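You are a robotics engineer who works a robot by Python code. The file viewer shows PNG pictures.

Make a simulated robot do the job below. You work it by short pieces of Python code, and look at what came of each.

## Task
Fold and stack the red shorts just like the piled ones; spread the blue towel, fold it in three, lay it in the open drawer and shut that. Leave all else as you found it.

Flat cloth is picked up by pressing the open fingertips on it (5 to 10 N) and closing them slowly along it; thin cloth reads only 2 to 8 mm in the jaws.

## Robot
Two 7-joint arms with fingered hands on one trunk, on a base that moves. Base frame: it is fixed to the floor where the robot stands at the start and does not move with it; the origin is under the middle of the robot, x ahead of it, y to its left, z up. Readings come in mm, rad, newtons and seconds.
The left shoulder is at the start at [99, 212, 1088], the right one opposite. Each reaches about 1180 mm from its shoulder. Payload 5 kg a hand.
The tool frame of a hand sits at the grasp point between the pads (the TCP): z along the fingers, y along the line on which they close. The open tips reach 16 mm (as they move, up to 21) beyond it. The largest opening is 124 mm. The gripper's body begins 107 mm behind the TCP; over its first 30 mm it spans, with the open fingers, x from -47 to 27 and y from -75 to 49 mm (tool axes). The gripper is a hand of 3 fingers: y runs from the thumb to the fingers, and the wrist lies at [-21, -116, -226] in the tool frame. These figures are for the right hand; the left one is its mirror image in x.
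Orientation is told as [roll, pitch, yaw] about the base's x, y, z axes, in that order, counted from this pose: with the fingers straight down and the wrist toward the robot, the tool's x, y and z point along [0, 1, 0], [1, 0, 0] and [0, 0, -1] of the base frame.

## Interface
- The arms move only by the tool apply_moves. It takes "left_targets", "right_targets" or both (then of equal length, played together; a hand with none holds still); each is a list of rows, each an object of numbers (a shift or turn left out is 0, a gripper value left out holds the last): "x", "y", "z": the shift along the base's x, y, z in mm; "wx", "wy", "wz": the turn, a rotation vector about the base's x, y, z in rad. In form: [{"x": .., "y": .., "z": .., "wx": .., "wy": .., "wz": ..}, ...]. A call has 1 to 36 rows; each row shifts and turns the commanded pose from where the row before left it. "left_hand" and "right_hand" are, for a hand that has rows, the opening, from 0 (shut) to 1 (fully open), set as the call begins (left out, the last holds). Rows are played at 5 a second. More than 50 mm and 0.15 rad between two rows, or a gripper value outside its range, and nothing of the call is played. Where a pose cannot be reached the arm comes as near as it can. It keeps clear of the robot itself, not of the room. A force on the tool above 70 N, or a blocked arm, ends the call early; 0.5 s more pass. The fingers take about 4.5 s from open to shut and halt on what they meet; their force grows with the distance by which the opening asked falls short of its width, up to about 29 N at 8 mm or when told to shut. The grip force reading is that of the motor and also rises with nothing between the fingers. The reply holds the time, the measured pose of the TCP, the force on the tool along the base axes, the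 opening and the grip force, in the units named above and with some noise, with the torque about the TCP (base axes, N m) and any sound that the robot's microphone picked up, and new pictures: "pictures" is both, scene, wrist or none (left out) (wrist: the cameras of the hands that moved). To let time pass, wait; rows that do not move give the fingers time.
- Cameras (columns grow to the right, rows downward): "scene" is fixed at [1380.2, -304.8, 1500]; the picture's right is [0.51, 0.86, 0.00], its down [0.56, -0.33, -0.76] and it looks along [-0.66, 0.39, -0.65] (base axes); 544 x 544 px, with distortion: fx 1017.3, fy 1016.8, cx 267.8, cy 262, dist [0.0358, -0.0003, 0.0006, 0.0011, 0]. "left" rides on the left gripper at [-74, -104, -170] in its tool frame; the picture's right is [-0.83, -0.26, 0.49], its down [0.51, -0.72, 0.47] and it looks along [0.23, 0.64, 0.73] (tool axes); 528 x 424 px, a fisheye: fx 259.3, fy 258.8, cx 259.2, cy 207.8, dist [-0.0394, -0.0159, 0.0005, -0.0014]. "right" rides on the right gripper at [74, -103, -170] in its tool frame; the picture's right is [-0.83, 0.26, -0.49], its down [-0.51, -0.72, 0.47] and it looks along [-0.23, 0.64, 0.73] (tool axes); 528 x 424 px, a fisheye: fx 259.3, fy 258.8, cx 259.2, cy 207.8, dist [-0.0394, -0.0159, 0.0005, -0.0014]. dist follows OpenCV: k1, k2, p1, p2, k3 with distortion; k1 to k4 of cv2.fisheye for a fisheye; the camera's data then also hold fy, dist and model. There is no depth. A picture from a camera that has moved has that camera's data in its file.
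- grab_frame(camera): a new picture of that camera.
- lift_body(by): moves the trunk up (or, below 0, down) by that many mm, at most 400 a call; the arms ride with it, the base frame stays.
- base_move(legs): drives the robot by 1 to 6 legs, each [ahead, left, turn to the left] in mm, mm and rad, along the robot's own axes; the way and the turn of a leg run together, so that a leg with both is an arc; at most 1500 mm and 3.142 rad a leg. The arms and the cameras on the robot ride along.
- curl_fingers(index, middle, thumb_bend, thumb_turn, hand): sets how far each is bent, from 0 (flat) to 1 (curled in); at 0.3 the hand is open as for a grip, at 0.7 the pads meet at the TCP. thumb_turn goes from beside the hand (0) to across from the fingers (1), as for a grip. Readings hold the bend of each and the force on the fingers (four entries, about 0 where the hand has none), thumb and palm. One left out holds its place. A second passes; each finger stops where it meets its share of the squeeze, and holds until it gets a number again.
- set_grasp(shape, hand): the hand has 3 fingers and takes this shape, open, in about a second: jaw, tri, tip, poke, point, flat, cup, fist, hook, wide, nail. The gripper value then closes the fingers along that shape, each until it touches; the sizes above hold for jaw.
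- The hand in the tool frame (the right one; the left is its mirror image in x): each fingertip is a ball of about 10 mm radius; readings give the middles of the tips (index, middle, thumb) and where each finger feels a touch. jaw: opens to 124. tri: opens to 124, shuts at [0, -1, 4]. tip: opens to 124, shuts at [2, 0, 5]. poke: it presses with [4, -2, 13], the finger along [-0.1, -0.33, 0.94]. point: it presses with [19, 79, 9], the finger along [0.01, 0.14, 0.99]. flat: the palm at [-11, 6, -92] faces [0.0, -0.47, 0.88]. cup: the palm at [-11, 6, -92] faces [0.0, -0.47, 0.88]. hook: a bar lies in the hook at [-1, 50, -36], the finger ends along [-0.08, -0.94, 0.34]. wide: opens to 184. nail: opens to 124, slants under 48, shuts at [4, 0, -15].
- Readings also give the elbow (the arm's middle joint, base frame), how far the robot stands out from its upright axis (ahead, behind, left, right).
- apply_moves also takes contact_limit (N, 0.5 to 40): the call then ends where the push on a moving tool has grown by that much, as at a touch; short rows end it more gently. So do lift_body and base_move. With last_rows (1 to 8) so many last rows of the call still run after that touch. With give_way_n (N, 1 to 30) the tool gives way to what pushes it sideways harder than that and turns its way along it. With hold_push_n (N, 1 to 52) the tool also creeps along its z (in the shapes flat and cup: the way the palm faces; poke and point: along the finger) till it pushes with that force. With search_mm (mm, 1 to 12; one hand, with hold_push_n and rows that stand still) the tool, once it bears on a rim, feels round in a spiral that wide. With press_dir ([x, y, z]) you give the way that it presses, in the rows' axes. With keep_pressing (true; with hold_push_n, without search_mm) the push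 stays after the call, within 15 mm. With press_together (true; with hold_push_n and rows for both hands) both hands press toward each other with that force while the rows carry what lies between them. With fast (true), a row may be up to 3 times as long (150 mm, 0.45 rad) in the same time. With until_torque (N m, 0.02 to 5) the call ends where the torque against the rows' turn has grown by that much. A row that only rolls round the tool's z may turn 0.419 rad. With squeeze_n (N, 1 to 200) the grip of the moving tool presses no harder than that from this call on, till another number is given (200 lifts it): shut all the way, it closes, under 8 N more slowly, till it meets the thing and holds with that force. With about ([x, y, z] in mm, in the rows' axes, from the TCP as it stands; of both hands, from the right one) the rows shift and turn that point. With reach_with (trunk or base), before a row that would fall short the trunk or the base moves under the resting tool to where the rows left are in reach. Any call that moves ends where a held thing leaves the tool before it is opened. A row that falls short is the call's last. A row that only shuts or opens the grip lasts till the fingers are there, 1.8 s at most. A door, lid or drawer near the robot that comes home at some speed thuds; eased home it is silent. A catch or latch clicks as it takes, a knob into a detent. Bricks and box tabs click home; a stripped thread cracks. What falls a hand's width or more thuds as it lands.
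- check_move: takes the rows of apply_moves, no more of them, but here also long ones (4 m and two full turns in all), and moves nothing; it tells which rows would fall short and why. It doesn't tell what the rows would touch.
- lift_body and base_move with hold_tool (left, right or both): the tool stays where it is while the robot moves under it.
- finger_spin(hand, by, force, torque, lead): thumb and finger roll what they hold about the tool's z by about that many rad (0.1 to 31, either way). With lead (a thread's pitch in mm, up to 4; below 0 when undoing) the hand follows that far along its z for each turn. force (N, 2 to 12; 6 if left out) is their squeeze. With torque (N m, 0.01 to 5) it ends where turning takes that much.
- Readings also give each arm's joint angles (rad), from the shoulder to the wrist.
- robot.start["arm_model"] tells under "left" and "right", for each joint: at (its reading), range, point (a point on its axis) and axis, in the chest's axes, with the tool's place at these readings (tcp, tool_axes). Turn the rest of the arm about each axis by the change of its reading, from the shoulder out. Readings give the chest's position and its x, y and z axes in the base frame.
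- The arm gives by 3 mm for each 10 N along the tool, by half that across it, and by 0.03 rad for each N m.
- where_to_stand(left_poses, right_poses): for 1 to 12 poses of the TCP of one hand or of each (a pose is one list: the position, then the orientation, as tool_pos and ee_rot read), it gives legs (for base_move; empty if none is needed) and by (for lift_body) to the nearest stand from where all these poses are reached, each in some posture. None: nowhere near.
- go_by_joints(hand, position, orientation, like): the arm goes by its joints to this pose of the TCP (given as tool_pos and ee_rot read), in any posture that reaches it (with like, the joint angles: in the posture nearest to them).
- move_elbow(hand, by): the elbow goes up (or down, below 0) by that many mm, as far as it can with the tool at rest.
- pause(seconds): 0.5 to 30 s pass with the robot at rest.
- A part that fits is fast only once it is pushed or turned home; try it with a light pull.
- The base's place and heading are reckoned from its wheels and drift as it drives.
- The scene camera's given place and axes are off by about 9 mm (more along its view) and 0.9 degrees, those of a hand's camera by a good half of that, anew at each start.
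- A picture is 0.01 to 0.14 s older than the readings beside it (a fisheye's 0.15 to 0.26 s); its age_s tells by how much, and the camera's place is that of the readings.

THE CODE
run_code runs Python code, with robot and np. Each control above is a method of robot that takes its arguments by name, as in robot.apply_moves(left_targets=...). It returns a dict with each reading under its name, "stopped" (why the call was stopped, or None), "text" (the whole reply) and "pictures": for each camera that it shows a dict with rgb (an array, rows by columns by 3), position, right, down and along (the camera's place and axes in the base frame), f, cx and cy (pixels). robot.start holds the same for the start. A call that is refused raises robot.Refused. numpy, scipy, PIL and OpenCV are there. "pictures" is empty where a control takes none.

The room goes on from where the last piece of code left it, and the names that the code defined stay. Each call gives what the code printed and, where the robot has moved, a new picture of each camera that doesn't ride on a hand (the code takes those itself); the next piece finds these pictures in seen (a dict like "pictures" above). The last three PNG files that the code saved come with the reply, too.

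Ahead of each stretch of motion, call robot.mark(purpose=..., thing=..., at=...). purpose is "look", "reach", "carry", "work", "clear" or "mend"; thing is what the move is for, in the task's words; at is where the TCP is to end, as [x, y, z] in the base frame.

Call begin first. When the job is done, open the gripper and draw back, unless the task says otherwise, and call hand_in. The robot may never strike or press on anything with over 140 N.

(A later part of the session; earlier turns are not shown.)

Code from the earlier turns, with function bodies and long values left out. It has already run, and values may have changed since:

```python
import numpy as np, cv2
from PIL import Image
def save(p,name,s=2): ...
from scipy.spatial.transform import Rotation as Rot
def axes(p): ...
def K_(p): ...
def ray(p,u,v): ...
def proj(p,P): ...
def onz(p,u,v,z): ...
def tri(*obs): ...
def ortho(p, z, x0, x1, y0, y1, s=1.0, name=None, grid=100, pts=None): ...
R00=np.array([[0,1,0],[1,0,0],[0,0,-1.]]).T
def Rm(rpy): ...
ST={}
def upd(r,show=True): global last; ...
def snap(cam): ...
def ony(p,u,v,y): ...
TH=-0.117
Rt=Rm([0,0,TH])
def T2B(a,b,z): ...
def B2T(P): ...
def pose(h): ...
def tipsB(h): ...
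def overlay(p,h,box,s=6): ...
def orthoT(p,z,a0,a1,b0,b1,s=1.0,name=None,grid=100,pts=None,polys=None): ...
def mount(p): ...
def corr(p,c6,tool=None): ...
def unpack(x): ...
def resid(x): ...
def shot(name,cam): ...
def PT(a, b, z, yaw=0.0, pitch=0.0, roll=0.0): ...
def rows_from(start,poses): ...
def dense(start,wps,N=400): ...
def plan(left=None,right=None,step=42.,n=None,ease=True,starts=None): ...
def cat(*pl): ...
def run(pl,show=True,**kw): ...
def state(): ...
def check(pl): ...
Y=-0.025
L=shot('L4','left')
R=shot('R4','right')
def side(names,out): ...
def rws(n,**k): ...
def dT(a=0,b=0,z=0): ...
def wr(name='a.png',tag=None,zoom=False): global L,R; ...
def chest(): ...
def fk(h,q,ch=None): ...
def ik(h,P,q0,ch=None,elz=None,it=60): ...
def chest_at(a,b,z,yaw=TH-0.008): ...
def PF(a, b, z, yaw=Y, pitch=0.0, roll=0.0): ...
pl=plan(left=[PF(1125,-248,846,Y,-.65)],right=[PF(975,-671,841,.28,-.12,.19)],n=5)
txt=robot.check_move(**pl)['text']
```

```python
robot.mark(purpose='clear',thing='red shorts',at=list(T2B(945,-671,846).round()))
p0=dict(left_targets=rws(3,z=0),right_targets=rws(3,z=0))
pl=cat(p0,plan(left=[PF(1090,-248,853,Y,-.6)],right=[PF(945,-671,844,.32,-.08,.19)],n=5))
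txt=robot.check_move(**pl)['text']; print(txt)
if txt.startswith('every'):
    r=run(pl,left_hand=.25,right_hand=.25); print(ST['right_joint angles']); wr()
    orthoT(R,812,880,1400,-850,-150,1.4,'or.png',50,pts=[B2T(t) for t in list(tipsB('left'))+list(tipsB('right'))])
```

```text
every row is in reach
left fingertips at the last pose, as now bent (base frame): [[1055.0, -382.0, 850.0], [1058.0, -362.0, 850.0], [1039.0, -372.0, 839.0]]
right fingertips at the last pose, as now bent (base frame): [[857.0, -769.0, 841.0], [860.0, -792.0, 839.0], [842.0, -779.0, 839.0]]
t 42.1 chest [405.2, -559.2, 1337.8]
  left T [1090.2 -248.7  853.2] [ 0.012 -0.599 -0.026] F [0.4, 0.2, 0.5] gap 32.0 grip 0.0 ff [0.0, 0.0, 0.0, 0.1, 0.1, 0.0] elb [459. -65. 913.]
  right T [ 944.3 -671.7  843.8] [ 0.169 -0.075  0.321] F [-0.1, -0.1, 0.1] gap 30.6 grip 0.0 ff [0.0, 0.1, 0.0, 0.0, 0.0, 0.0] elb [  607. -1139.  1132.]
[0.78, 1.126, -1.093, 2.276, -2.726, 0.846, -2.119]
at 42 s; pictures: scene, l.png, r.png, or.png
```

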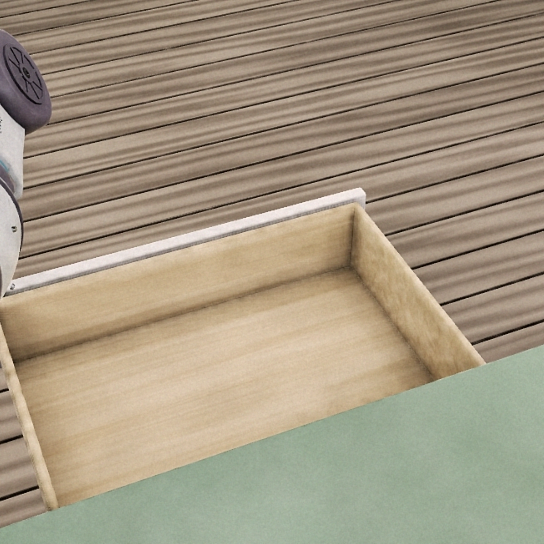

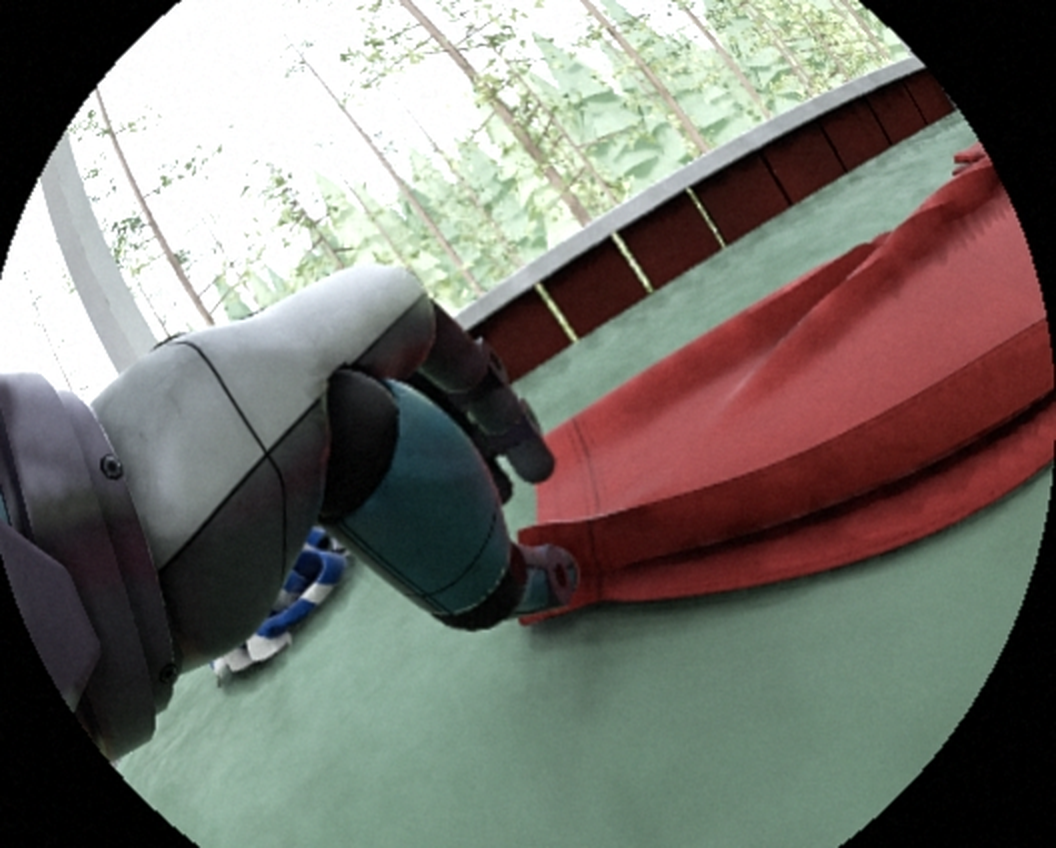

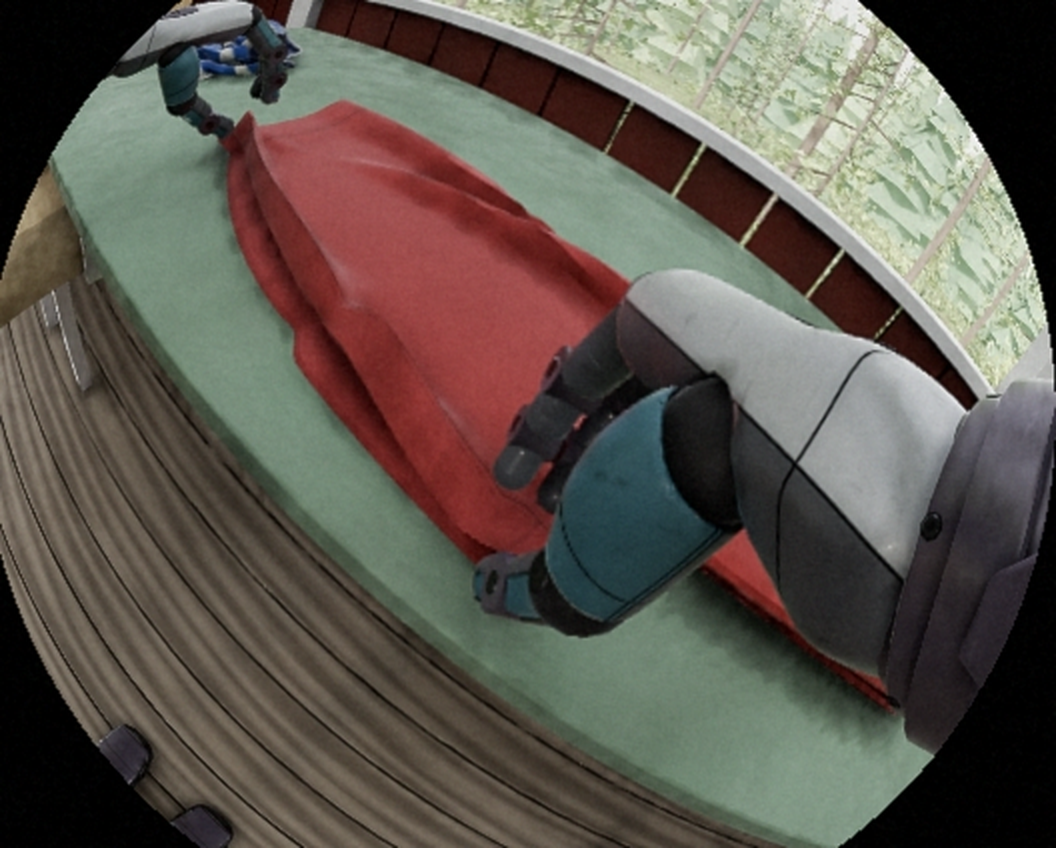

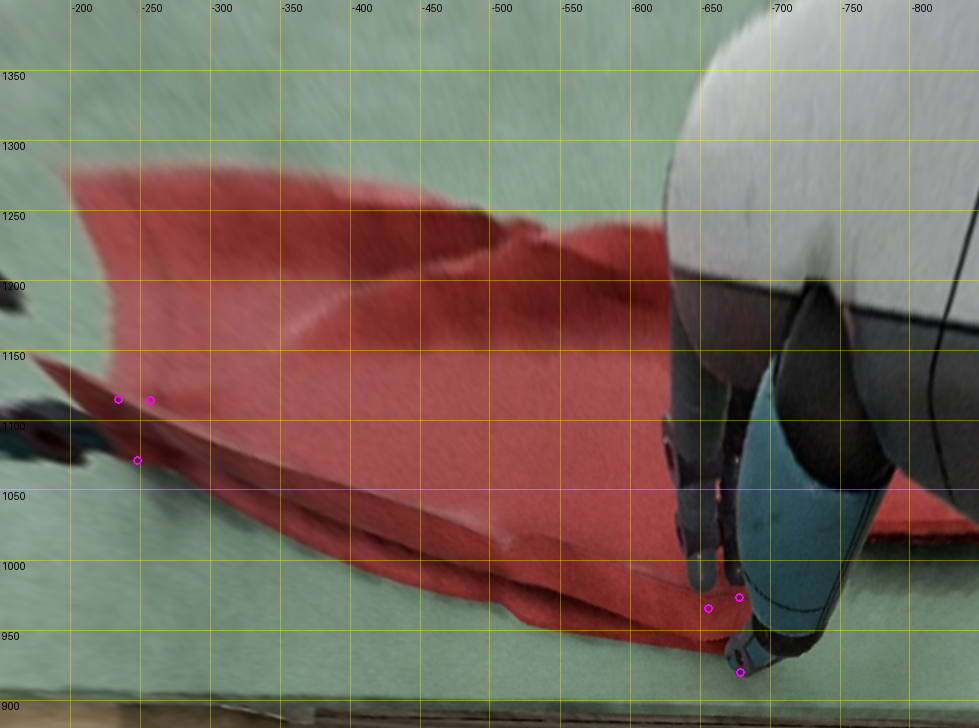

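```python
robot.mark(purpose='reach',thing='red shorts',at=list(T2B(1000,-600,1060).round()))
pl=plan(left=[PF(1075,-240,900,Y,-.4),PF(1060,-200,1040,-.3,.1)],right=[PF(940,-668,900,.28,-.02,.15),PF(1010,-600,1060,0.05,.1,0)])
txt=robot.check_move(**pl)['text']; print(txt)
if txt.startswith('every'):
    r=run(pl,left_hand=.44,right_hand=.44); print(ST['right_joint angles']); wr(tag='5')
    orthoT(L,812,880,1400,-850,-150,1.0,'ol.png',50);orthoT(R,812,880,1400,-850,-150,1.0,'or.png',50); side(['ol.png','or.png'],'a.png'); save(L,'l.png');save(R,'r.png')
```

```text
every row is in reach
left fingertips at the last pose, as now bent (base frame): [[1049.0, -340.0, 1033.0], [1059.0, -319.0, 1032.0], [1006.0, -312.0, 1039.0]]
right fingertips at the last pose, as now bent (base frame): [[958.0, -707.0, 1052.0], [957.0, -731.0, 1052.0], [907.0, -712.0, 1058.0]]
t 45.0 chest [404.7, -559.2, 1338.2]
  left T [1059.9 -199.9 1039.9] [-0.028  0.091 -0.305] F [0.7, -0.4, 0.0] gap 53.0 grip 0.1 ff [0.0, 0.0, 0.0, 0.1, 0.1, 0.0] elb [ 649.   77. 1078.]
  right T [1010.9 -599.8 1059.1] [0.007 0.101 0.054] F [-0.3, 0.0, -0.1] gap 52.6 grip 0.0 ff [0.0, 0.1, 0.1, 0.1, 0.0, 0.1] elb [  801. -1026.  1143.]
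[1.274, 0.752, -1.005, 2.292, -2.344, 1.752, -1.976]
at 45 s; pictures: scene, a.png, l.png, r.png
```

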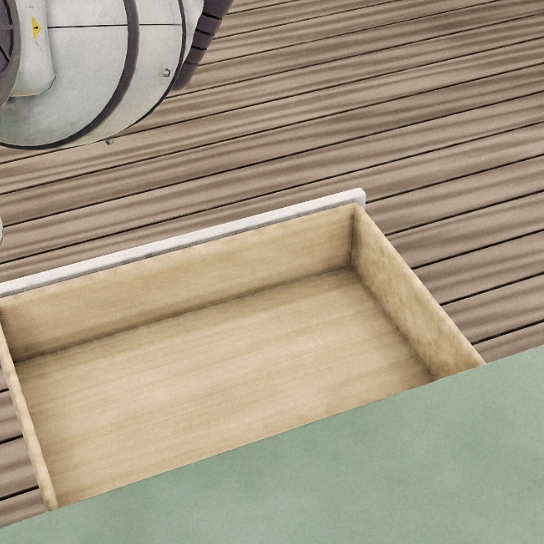

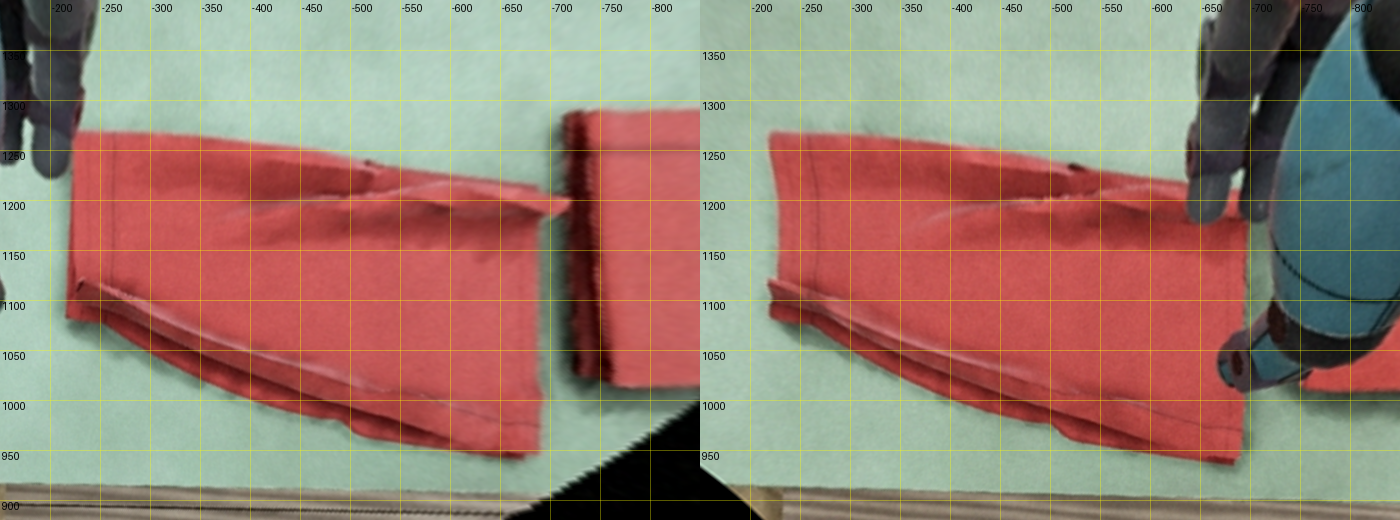

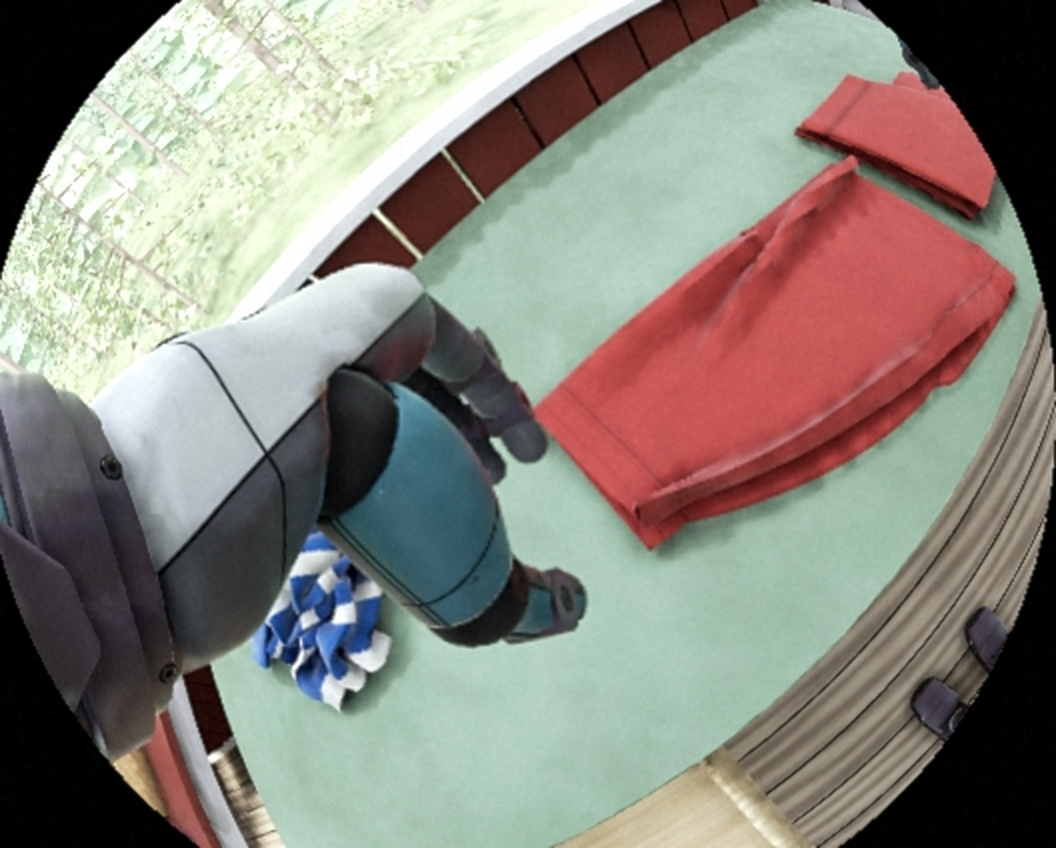

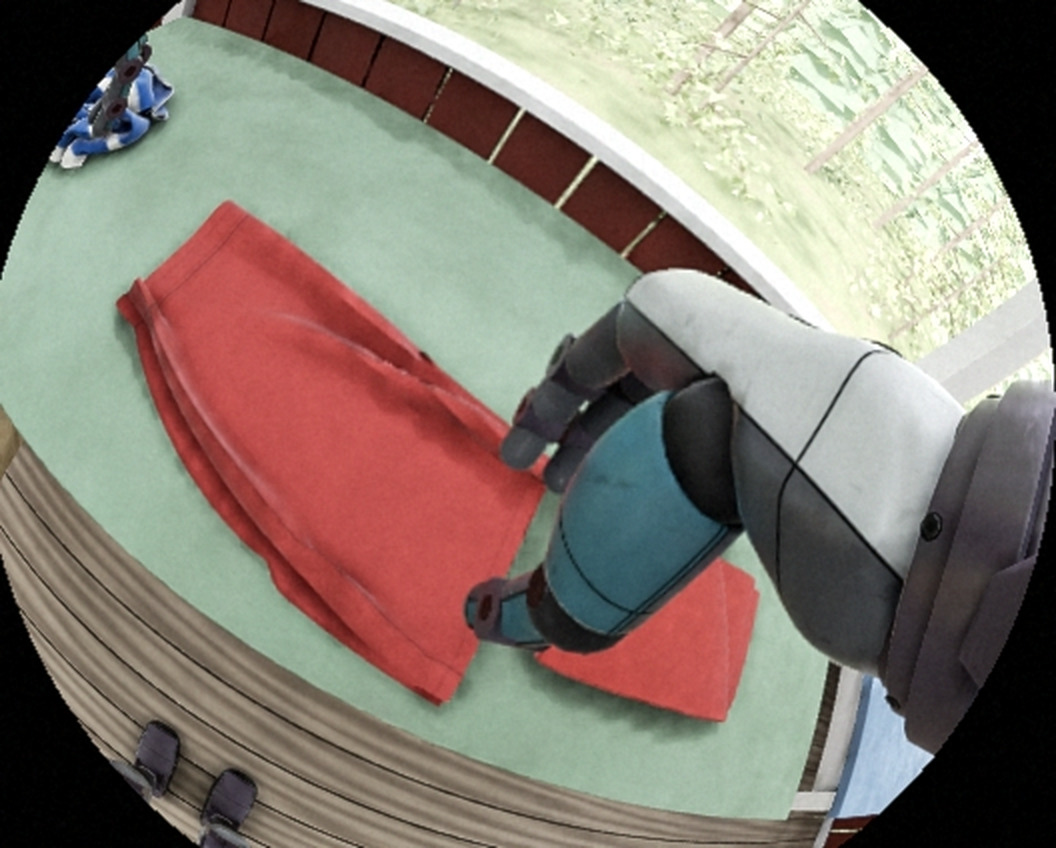

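```python
def crop(p,box,s,name): 
    a=p['rgb'][box[1]:box[3],box[0]:box[2]]; a=cv2.resize(a,None,fx=s,fy=s,interpolation=cv2.INTER_CUBIC); Image.fromarray(a).save(name)
def avg(cam,n=6):
    ps=[shot('tmp',cam) for i in range(n)]; p=dict(ps[0]); p['rgb']=np.mean([q['rgb'] for q in ps],axis=0).round().astype(np.uint8); return p
L=avg('left');R=avg('right')
crop(L,(255,60,520,290),4.5,'l.png');crop(R,(50,90,300,365),4,'r.png')
for n,a,b in [('waist seam tip',(638,506),(136,280)),('spine waist',(535,412),(228,201)),('lower waist corner',(650,549),(116,304)),('hem ridge',(855,158),(545,457))]:
    X,e=tri((L,a[0]/2,a[1]/2),(R,b[0]/2,b[1]/2)); print(n,B2T(X).round(),e)
```

```text
waist seam tip [1109. -234.  832.] [0.8 0.8]
spine waist [1261. -227.  816.] [0.9 0.9]
lower waist corner [1085. -217.  802.] [0.4 0.4]
hem ridge [1173. -669.  856.] [4.9 4.9]
at 45 s; pictures: l.png, r.png
```

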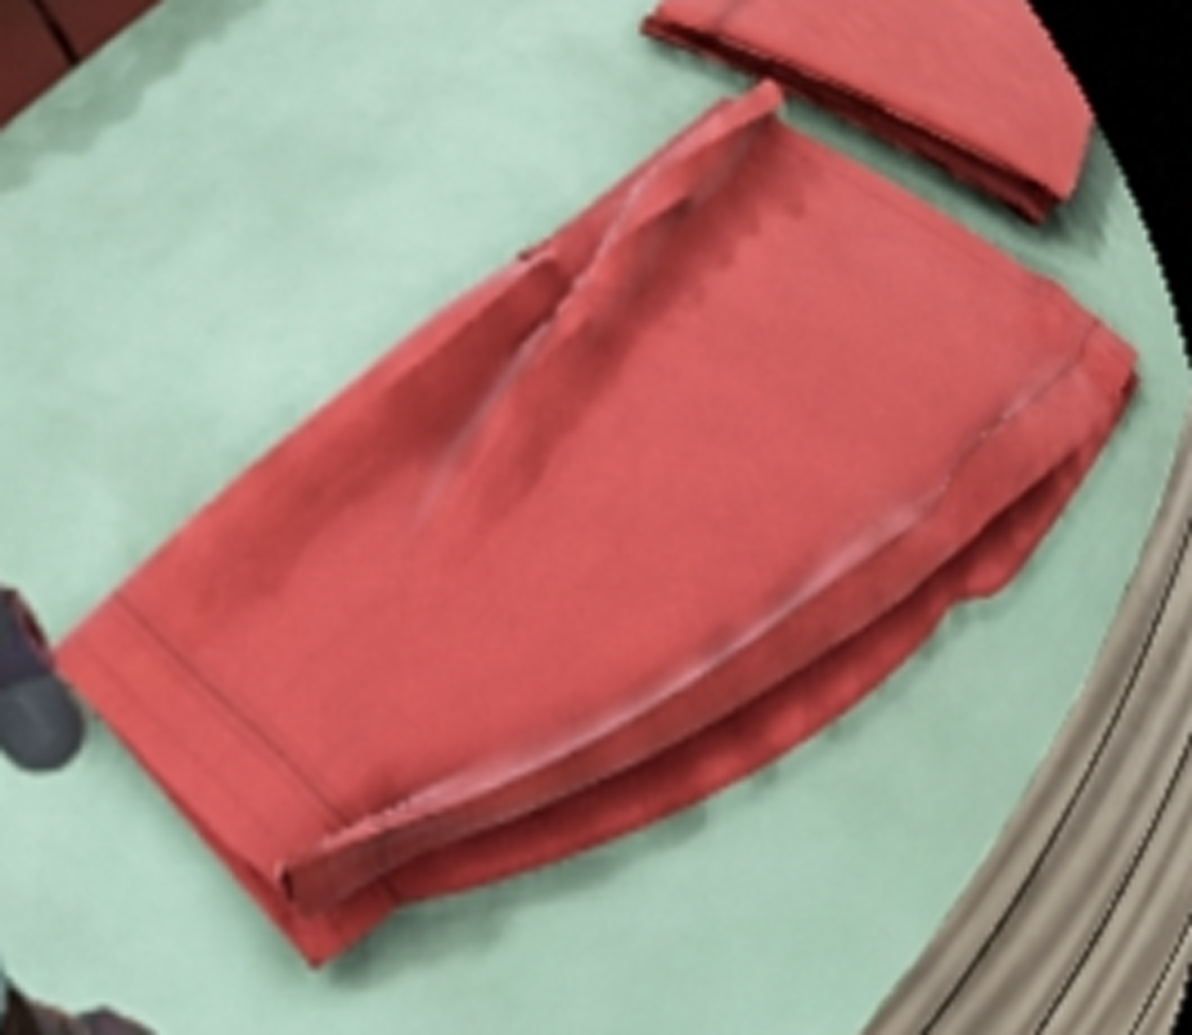

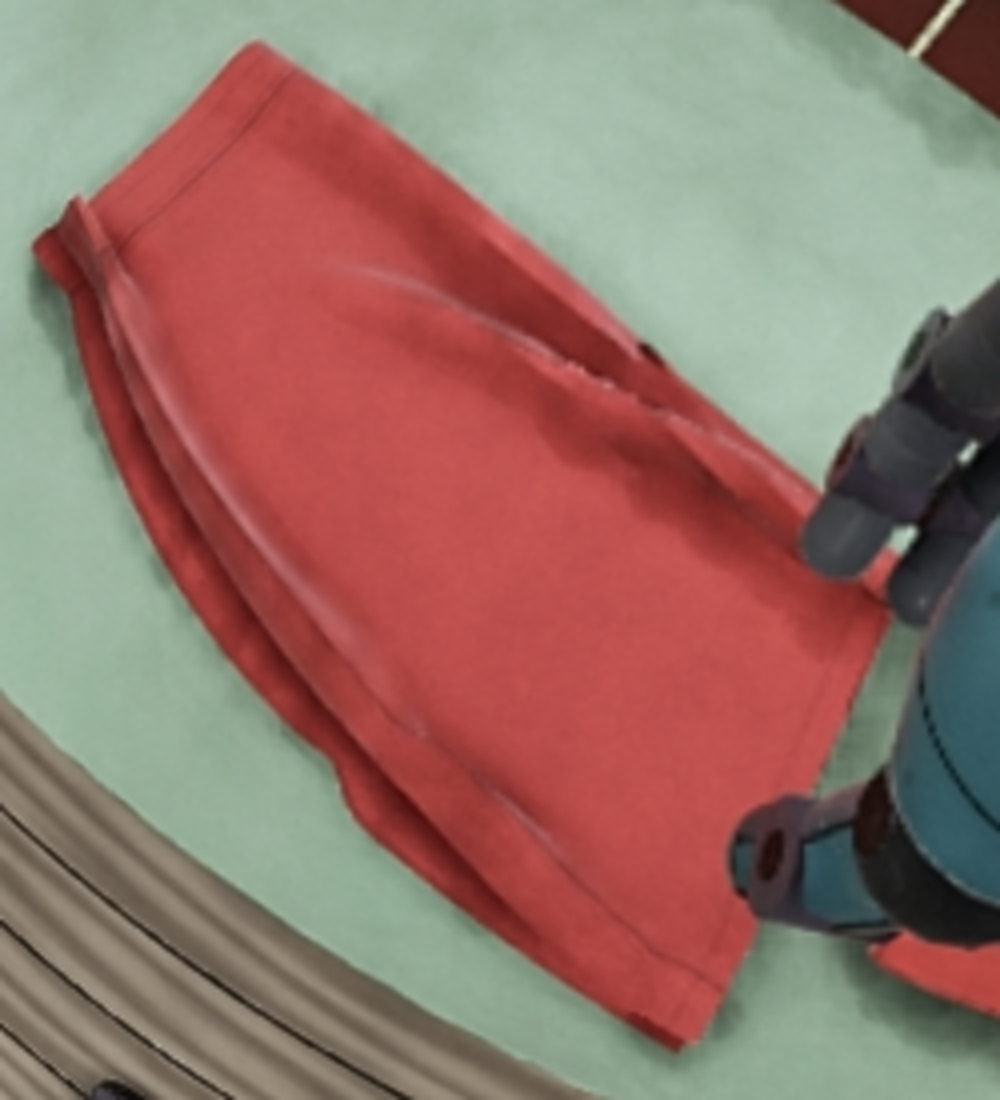

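```python
def PG(a,b,z,yaw,tb=0.,ta=0.):
    # yaw first, then tilt about the table's b axis (tb) and a axis (ta)
    return (T2B(a,b,z), Rt@Rm([ta,0,0])@Rm([0,tb,0])@Rm([0,0,yaw])@R00)
H=np.pi/2
seq=[((449,-508,0),PG(1243,-255,820,-H),PG(1112,-245,820,0)),
     ((449,-508,0),PG(1243,-450,1100,-H),PG(1112,-440,1100,0)),
     ((449,-508,0),PG(1243,-600,1320,-H+.3),PG(1112,-620,1320,.3)),
     ((449,-660,0),PG(1250,-700,1330,-H/2),PG(1160,-800,1330,H/2)),
     ((449,-820,0),PG(1280,-755,1330,0),PG(1280,-888,1330,H)),
     ((449,-820,0),PG(1000,-755,1150,0),PG(1000,-888,1150,H)),
     ((300,-820,0),PG(830,-755,1030,0),PG(830,-888,1030,H)),
     ((500,-820,0),PG(1050,-755,1090,0,.2),PG(1050,-888,1090,H,.3)),
     ((600,-820,0),PG(1230,-755,900,0,.5),PG(1230,-888,900,H,.8))]
ql=ST['left_joint angles'];qr=ST['right_joint angles']
for (a0,b0,yw),Pl,Pr in seq:
    ch=chest_at(a0,b0,1338,TH+yw)
    ql,e,m,pl_=ik('left',Pl,ql,ch,elz=Pl[0][2]*.4+750); qr,e2,m2,pr_=ik('right',Pr,qr,ch,elz=Pr[0][2]*.4+780)
    print(ql.round(2),round(e),round(m,2),'|',qr.round(2),round(e2),round(m2,2))
```

```text
[ 1.16  0.55 -0.76  1.01  1.51 -1.42 -1.4 ] 0 0.59 | [ 1.38  0.03 -1.61  1.45 -2.7   1.42 -1.6 ] 0 0.17
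[ 1.49  0.46 -0.91  1.31  1.59 -1.51 -0.85] 0 0.5 | [ 1.59  0.43 -1.28  1.98 -2.39  1.73 -1.79] 0 0.28
[ 1.69  0.15 -0.71  1.24  1.3  -1.66 -0.35] 0 0.34 | [ 1.74  0.74 -0.92  1.99 -1.93  1.7  -2.35] 0 0.3
[ 1.7   0.28 -0.78  1.43  1.14 -1.63  0.13] 0 0.38 | [ 1.75  0.76 -0.91  1.76 -1.66  1.52 -2.98] 0 0.02
[ 1.7   0.36 -0.8   1.51  0.77 -1.83  0.73] 0 0.18 | [ 1.76  0.28 -0.67  1.01 -1.64  1.83 -3.99] 0 -0.99
[ 1.5   0.7  -1.06  2.37  0.88 -1.89  1.35] 0 0.12 | [ 1.54  0.86 -1.07  2.07 -1.39  1.3  -3.56] 0 -0.56
[ 1.35  0.76 -1.25  2.4   0.63 -1.75  1.41] 0 0.11 | [ 1.37  0.9  -1.16  2.11 -1.54  1.15 -3.62] 0 -0.61
[ 1.43  0.7  -1.09  2.26  0.97 -1.84  1.32] 0 0.17 | [ 1.49  0.8  -1.16  1.89 -1.21  1.35 -3.6 ] 0 -0.6
[ 1.26  0.6  -1.16  1.79  0.97 -1.63  1.04] 0 0.37 | [ 1.39  0.49 -1.36  1.12 -0.97  1.58 -3.91] 0 -0.91
at 45 s; pictures: none, as the robot has not moved
```

```python
q0=np.array(ST['right_joint angles'])
def flip(q): q=np.array(q); return np.r_[q[:4],q[4]+np.pi,-q[5],q[6]+np.pi]
for P in (PG(1112,-300,930,0),PG(1080,-420,980,0),PG(1060,-480,1000,0)):
    q1,e,m,_=ik('right',P,flip(q0),elz=1180); print(q1.round(2),e,m)
    print(np.array([B2T(fk('right',q0+(q1-q0)*s)[0]) for s in np.linspace(0,1,7)]).round().T)
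ql=ST['left_joint angles'];qr=flip(q0)
for (a0,b0,yw),Pl,Pr in seq:
    ch=chest_at(a0,b0,1338,TH+yw)
    qr,e2,m2,pr_=ik('right',Pr,qr,ch,elz=Pr[0][2]*.4+780)
    print(qr.round(2),round(e2),round(m2,2))
```

```text
[ 1.54  0.15 -1.58  1.67  0.6  -1.51  1.54] 2.9186325684678605e-09 0.49306032875272354
[[1011.  942.  937. 1040. 1150. 1175. 1112.]
 [-600. -394. -278. -233. -222. -242. -300.]
 [1059. 1100. 1223. 1279. 1200. 1051.  930.]]
[ 1.51  0.41 -1.47  1.97  0.61 -1.61  1.49] 2.017996666655347e-08 0.3969046023710814
[[1011.  931.  915. 1014. 1127. 1152. 1080.]
 [-600. -408. -314. -298. -313. -351. -420.]
 [1059. 1111. 1249. 1322. 1253. 1104.  980.]]
[ 1.49  0.54 -1.41  2.1   0.63 -1.64  1.45] 2.305554283491614e-09 0.3702065424811496
[[1011.  926.  905. 1001. 1115. 1138. 1060.]
 [-600. -417. -332. -329. -358. -405. -480.]
 [1059. 1115. 1258. 1338. 1273. 1124. 1000.]]
[ 1.38  0.03 -1.61  1.45  0.45 -1.42  1.54] 0 0.43
[ 1.59  0.43 -1.28  1.98  0.75 -1.73  1.35] 0 0.28
[ 1.74  0.74 -0.92  1.99  1.21 -1.7   0.79] 0 0.3
[ 1.75  0.76 -0.91  1.76  1.48 -1.52  0.16] 0 0.49
[ 1.76  0.28 -0.67  1.01  1.51 -1.83 -0.85] 0 0.18
[ 1.54  0.86 -1.07  2.07  1.76 -1.3  -0.42] 0 0.44
[ 1.37  0.9  -1.16  2.11  1.6  -1.15 -0.48] 0 0.4
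[ 1.49  0.8  -1.16  1.89  1.93 -1.35 -0.46] 0 0.62
[ 1.39  0.49 -1.36  1.12  2.17 -1.58 -0.77] 0 0.43
at 45 s; pictures: none, as the robot has not moved
```

```python
def rpy(P): return [float(v) for v in Rot.from_matrix(P[1]@R00.T).as_euler('xyz')]
def go(left=None,right=None,step=42.,n=None,chk=True,**kw):
    pl=plan(left=left,right=right,step=step,n=n)
    if chk and len(next(iter(pl.values())))<=36:
        txt=robot.check_move(**pl)['text']
        if not txt.startswith('every'): print('NOT RUN:',txt); return None
    return run(pl,**kw)
robot.mark(purpose='reach',thing='red shorts',at=list(T2B(1243,-255,880).round()))
r=go(left=[PG(1170,-225,980,-1.0),PG(1243,-255,880,-H)])
P=PG(1080,-420,980,0); q1,e,m,_=ik('right',P,flip(q0),elz=1180)
try:
    r=upd(robot.go_by_joints(hand='right',position=list(P[0]),orientation=rpy(P),like=[float(v) for v in q1]),False); state(); print(r['stopped'],ST['right_joint angles'])
except robot.Refused as e: print('refused',e)
wr(tag='6')
```

```text
t 48.8 chest [404.7, -559.1, 1338.2]
  left T [1242.7 -255.4  878.6] [-0.002  0.003 -1.569] F [0.6, 0.1, 0.0] gap 53.0 grip 0.0 ff [0.0, 0.1, 0.0, 0.0, 0.1, 0.1] elb [ 827.  -76. 1074.]
  right T [1010.9 -599.7 1059.1] [0.007 0.101 0.054] F [-0.2, 0.0, 0.0] gap 52.6 grip 0.1 ff [0.1, 0.0, 0.0, 0.0, 0.1, 0.1] elb [  801. -1026.  1143.]
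t 54.9 chest [404.7, -559.2, 1338.5]
  left T [1243.4 -255.3  878.6] [-0.002  0.003 -1.569] F [0.5, -0.2, 0.3] gap 53.0 grip 0.1 ff [0.1, 0.1, 0.0, 0.0, 0.0, 0.0] elb [ 828.  -77. 1075.]
  right T [1079.9 -420.2  979.7] [0.002 0.    0.   ] F [-0.1, -0.2, -0.1] gap 52.6 grip 0.0 ff [0.0, 0.1, 0.1, 0.1, 0.1, 0.0] elb [ 904. -879. 1159.]
None [1.457, 0.405, -1.415, 1.972, 0.578, -1.637, 1.443]
at 55 s; pictures: scene, l.png, r.png
```

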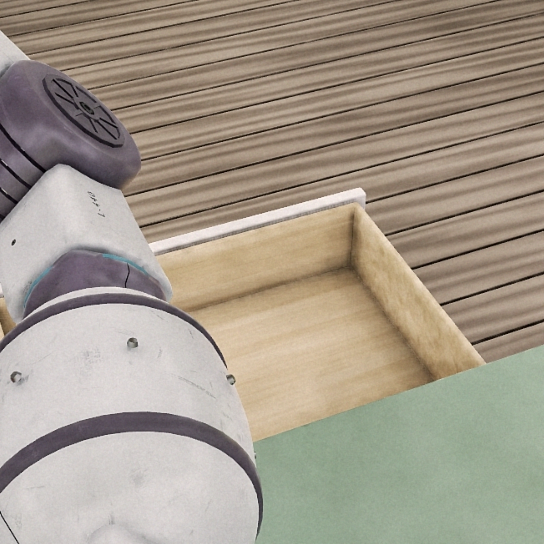

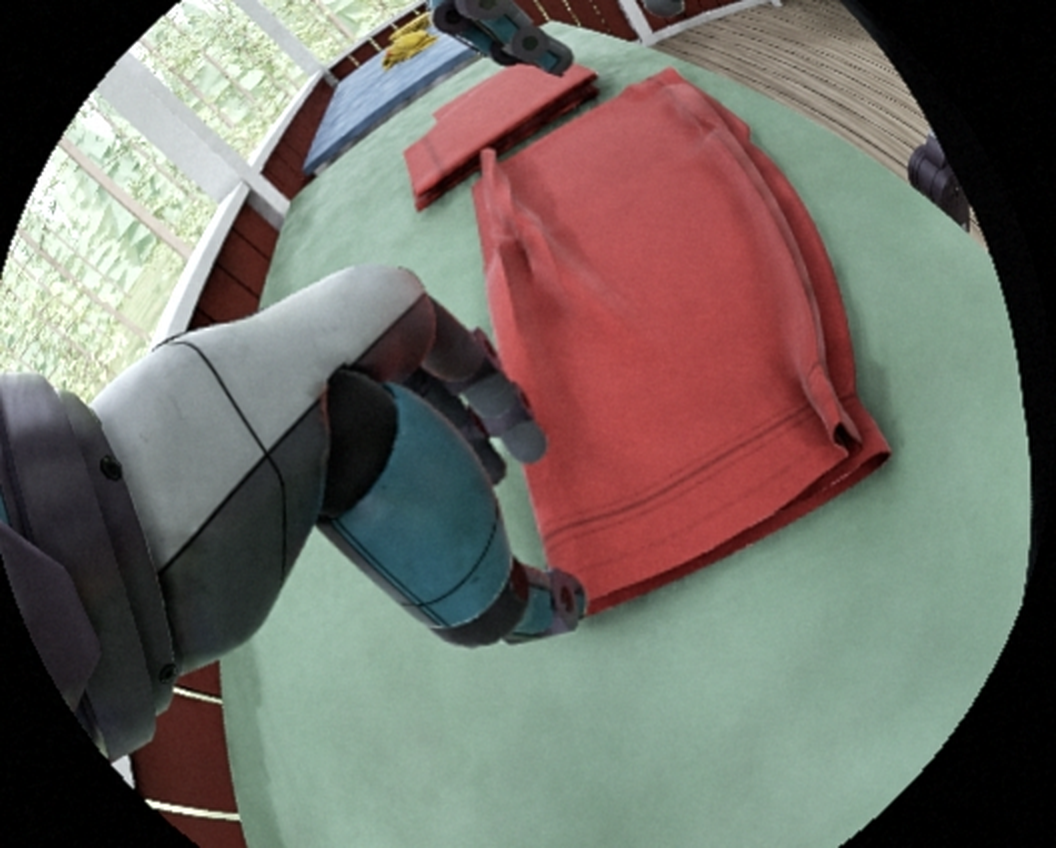

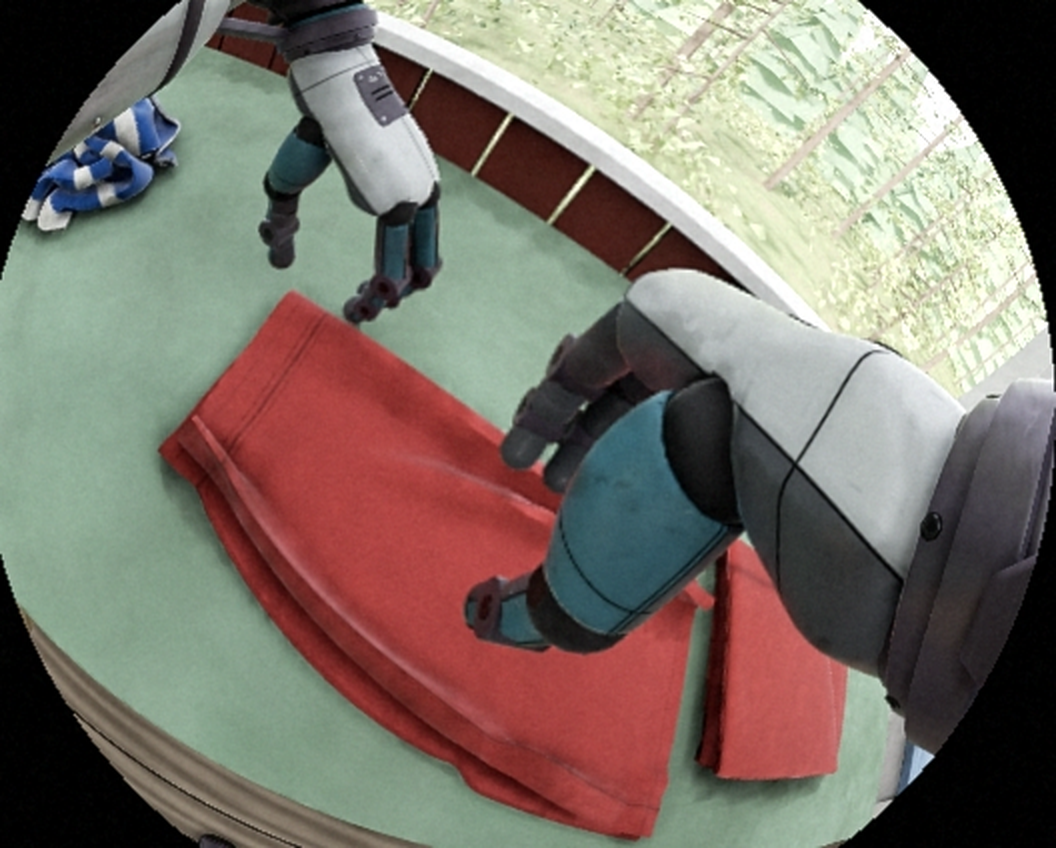

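```python
L=avg('left');R=avg('right')
pts=[B2T(t) for t in tipsB('left')]
orthoT(L,810,1030,1320,-350,-170,3,'ol.png',20,pts=pts);orthoT(R,810,1030,1320,-350,-170,3,'or.png',20,pts=pts); side(['ol.png','or.png'],'a.png')
crop(L,(360,170,470,280),8,'l.png')
for n,a,b in [('seam tip',(836,425),(193,415)),('lower corner',(890,452),(159,450))]:
    X,e=tri((L,a[0]/2,a[1]/2),(R,b[0]/2,b[1]/2)); print(n,B2T(X).round(),e)
Image.open('a.png').save('b.png')
```

```text
seam tip [1109. -236.  838.] [0.8 0.8]
lower corner [1083. -219.  808.] [0.9 0.9]
at 55 s; pictures: a.png, l.png, b.png
```

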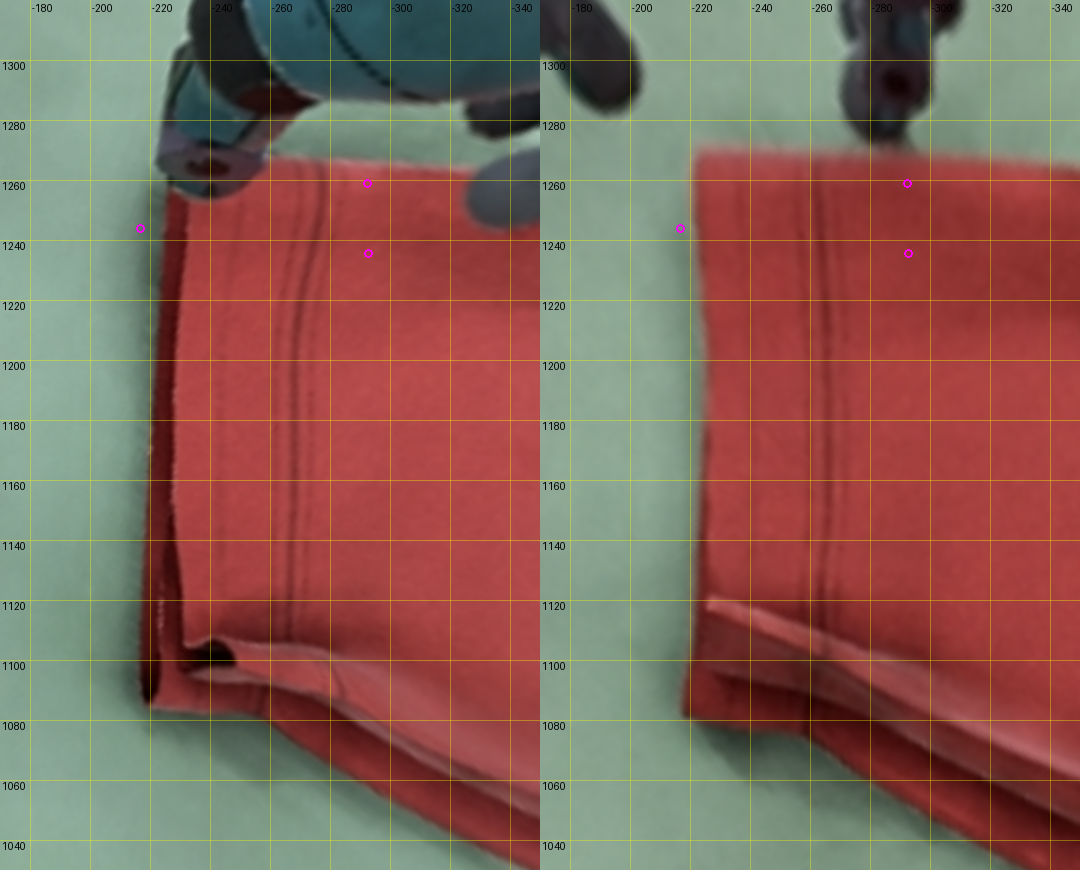

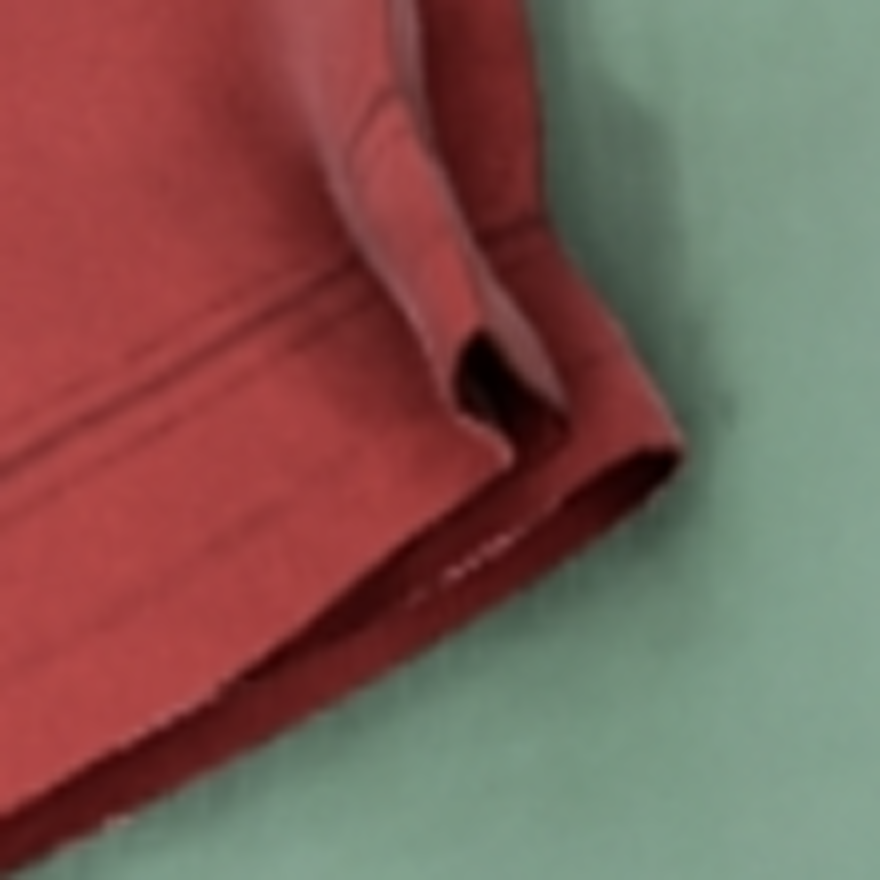

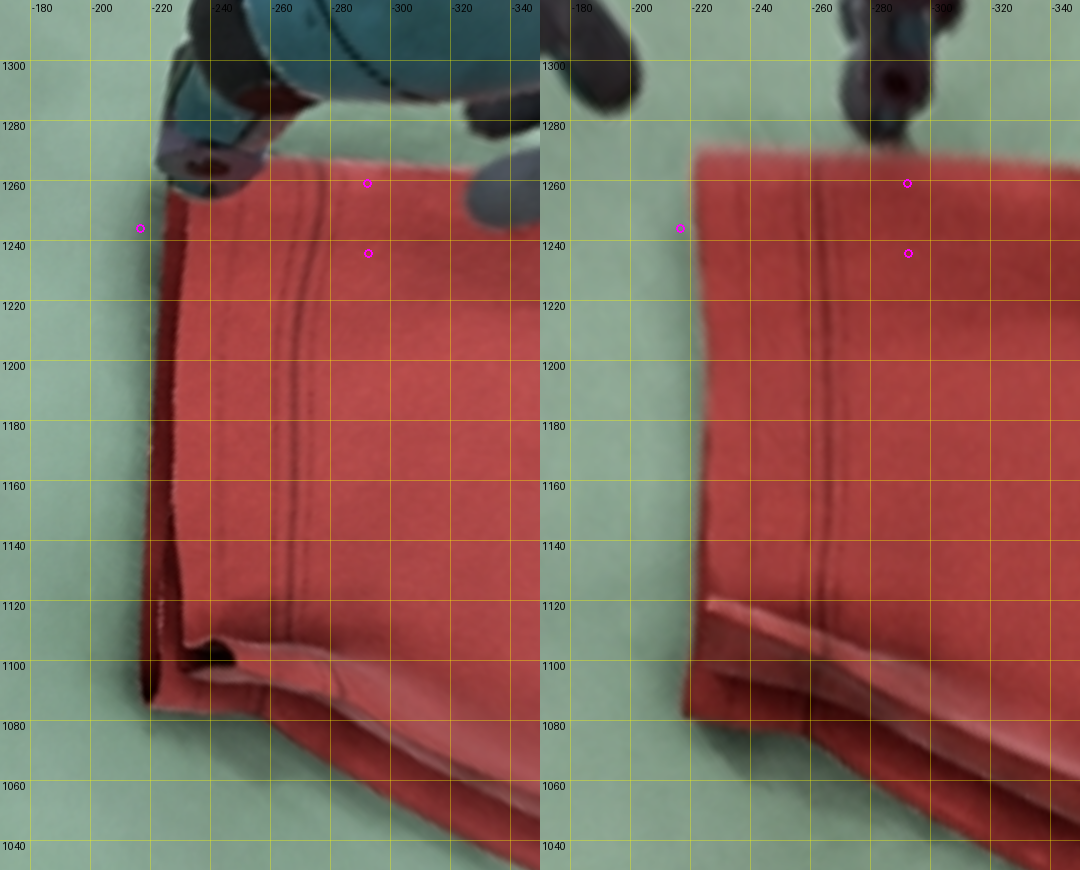

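```python
robot.mark(purpose='reach',thing='red shorts',at=list(T2B(1104,-249,822).round()))
r=go(left=[PG(1242,-252,872,-H),PG(1241,-250,850,-H),PG(1240,-250,836,-H)],right=[PG(1100,-270,900,0),PG(1104,-249,862,0),PG(1104,-249,834,0)],step=36)
if r:
    rows=rws(7,z=-3)
    r=run(dict(left_targets=rows,right_targets=rows),contact_limit=3)
    r=run(dict(left_targets=rws(4,z=0),right_targets=rws(4,z=0)),hold_push_n=7)
    print(ST['left_moment'],ST['right_moment'])
    wr()
```

```text
t 58.0 chest [405.0, -559.2, 1337.8]
  left T [1240.2 -250.2  837.5] [ 0.005  0.    -1.569] F [0.4, -0.2, 0.1] gap 53.0 grip 0.1 ff [0.0, 0.0, 0.0, 0.1, 0.0, 0.1] elb [ 820.  -81. 1062.]
  right T [1103.8 -248.6  833.9] [0.    0.002 0.   ] F [0.0, -0.1, 0.1] gap 52.6 grip 0.0 ff [0.0, 0.0, 0.0, 0.0, 0.1, 0.1] elb [ 903. -703. 1098.]
t 59.8 chest [404.4, -559.3, 1337.8]
  left T [1239.9 -250.1  825.1] [ 0.005 -0.003 -1.569] F [1.2, 0.0, 2.5] gap 53.0 grip 0.0 ff [0.0, 0.0, 0.0, 0.0, 0.0, 0.1] elb [ 821.  -85. 1058.]
  right T [1103.9 -248.9  822. ] [ 0.    -0.002  0.   ] F [0.0, 0.0, 2.0] gap 54.4 grip 0.1 ff [0.0, 0.0, 0.0, 0.0, 0.0, 0.1] elb [ 900. -702. 1091.]
STOPPED stopped in row 7 (right hand): the force on the tool changed by as much as was asked; the commanded pose now lies on the row's line, as far along as the tool got
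t 60.9 chest [403.7, -559.6, 1337.7]
  left T [1239.7 -250.3  823.7] [ 0.007 -0.007 -1.569] F [0.7, 0.9, 5.8] gap 54.2 grip 0.1 ff [0.1, 0.1, 0.0, 0.1, 0.1, 0.0] elb [ 819.  -85. 1058.]
  right T [1103.7 -249.4  820.6] [ 0.002 -0.005 -0.001] F [-0.1, -0.7, 6.2] gap 54.9 grip 0.1 ff [0.1, 0.0, 0.1, 0.1, 0.1, 0.1] elb [ 899. -702. 1090.]
[-0.16, 0.05, -0.03] [-0.05, -0.19, -0.02]
at 61 s; pictures: scene, l.png, r.png
```

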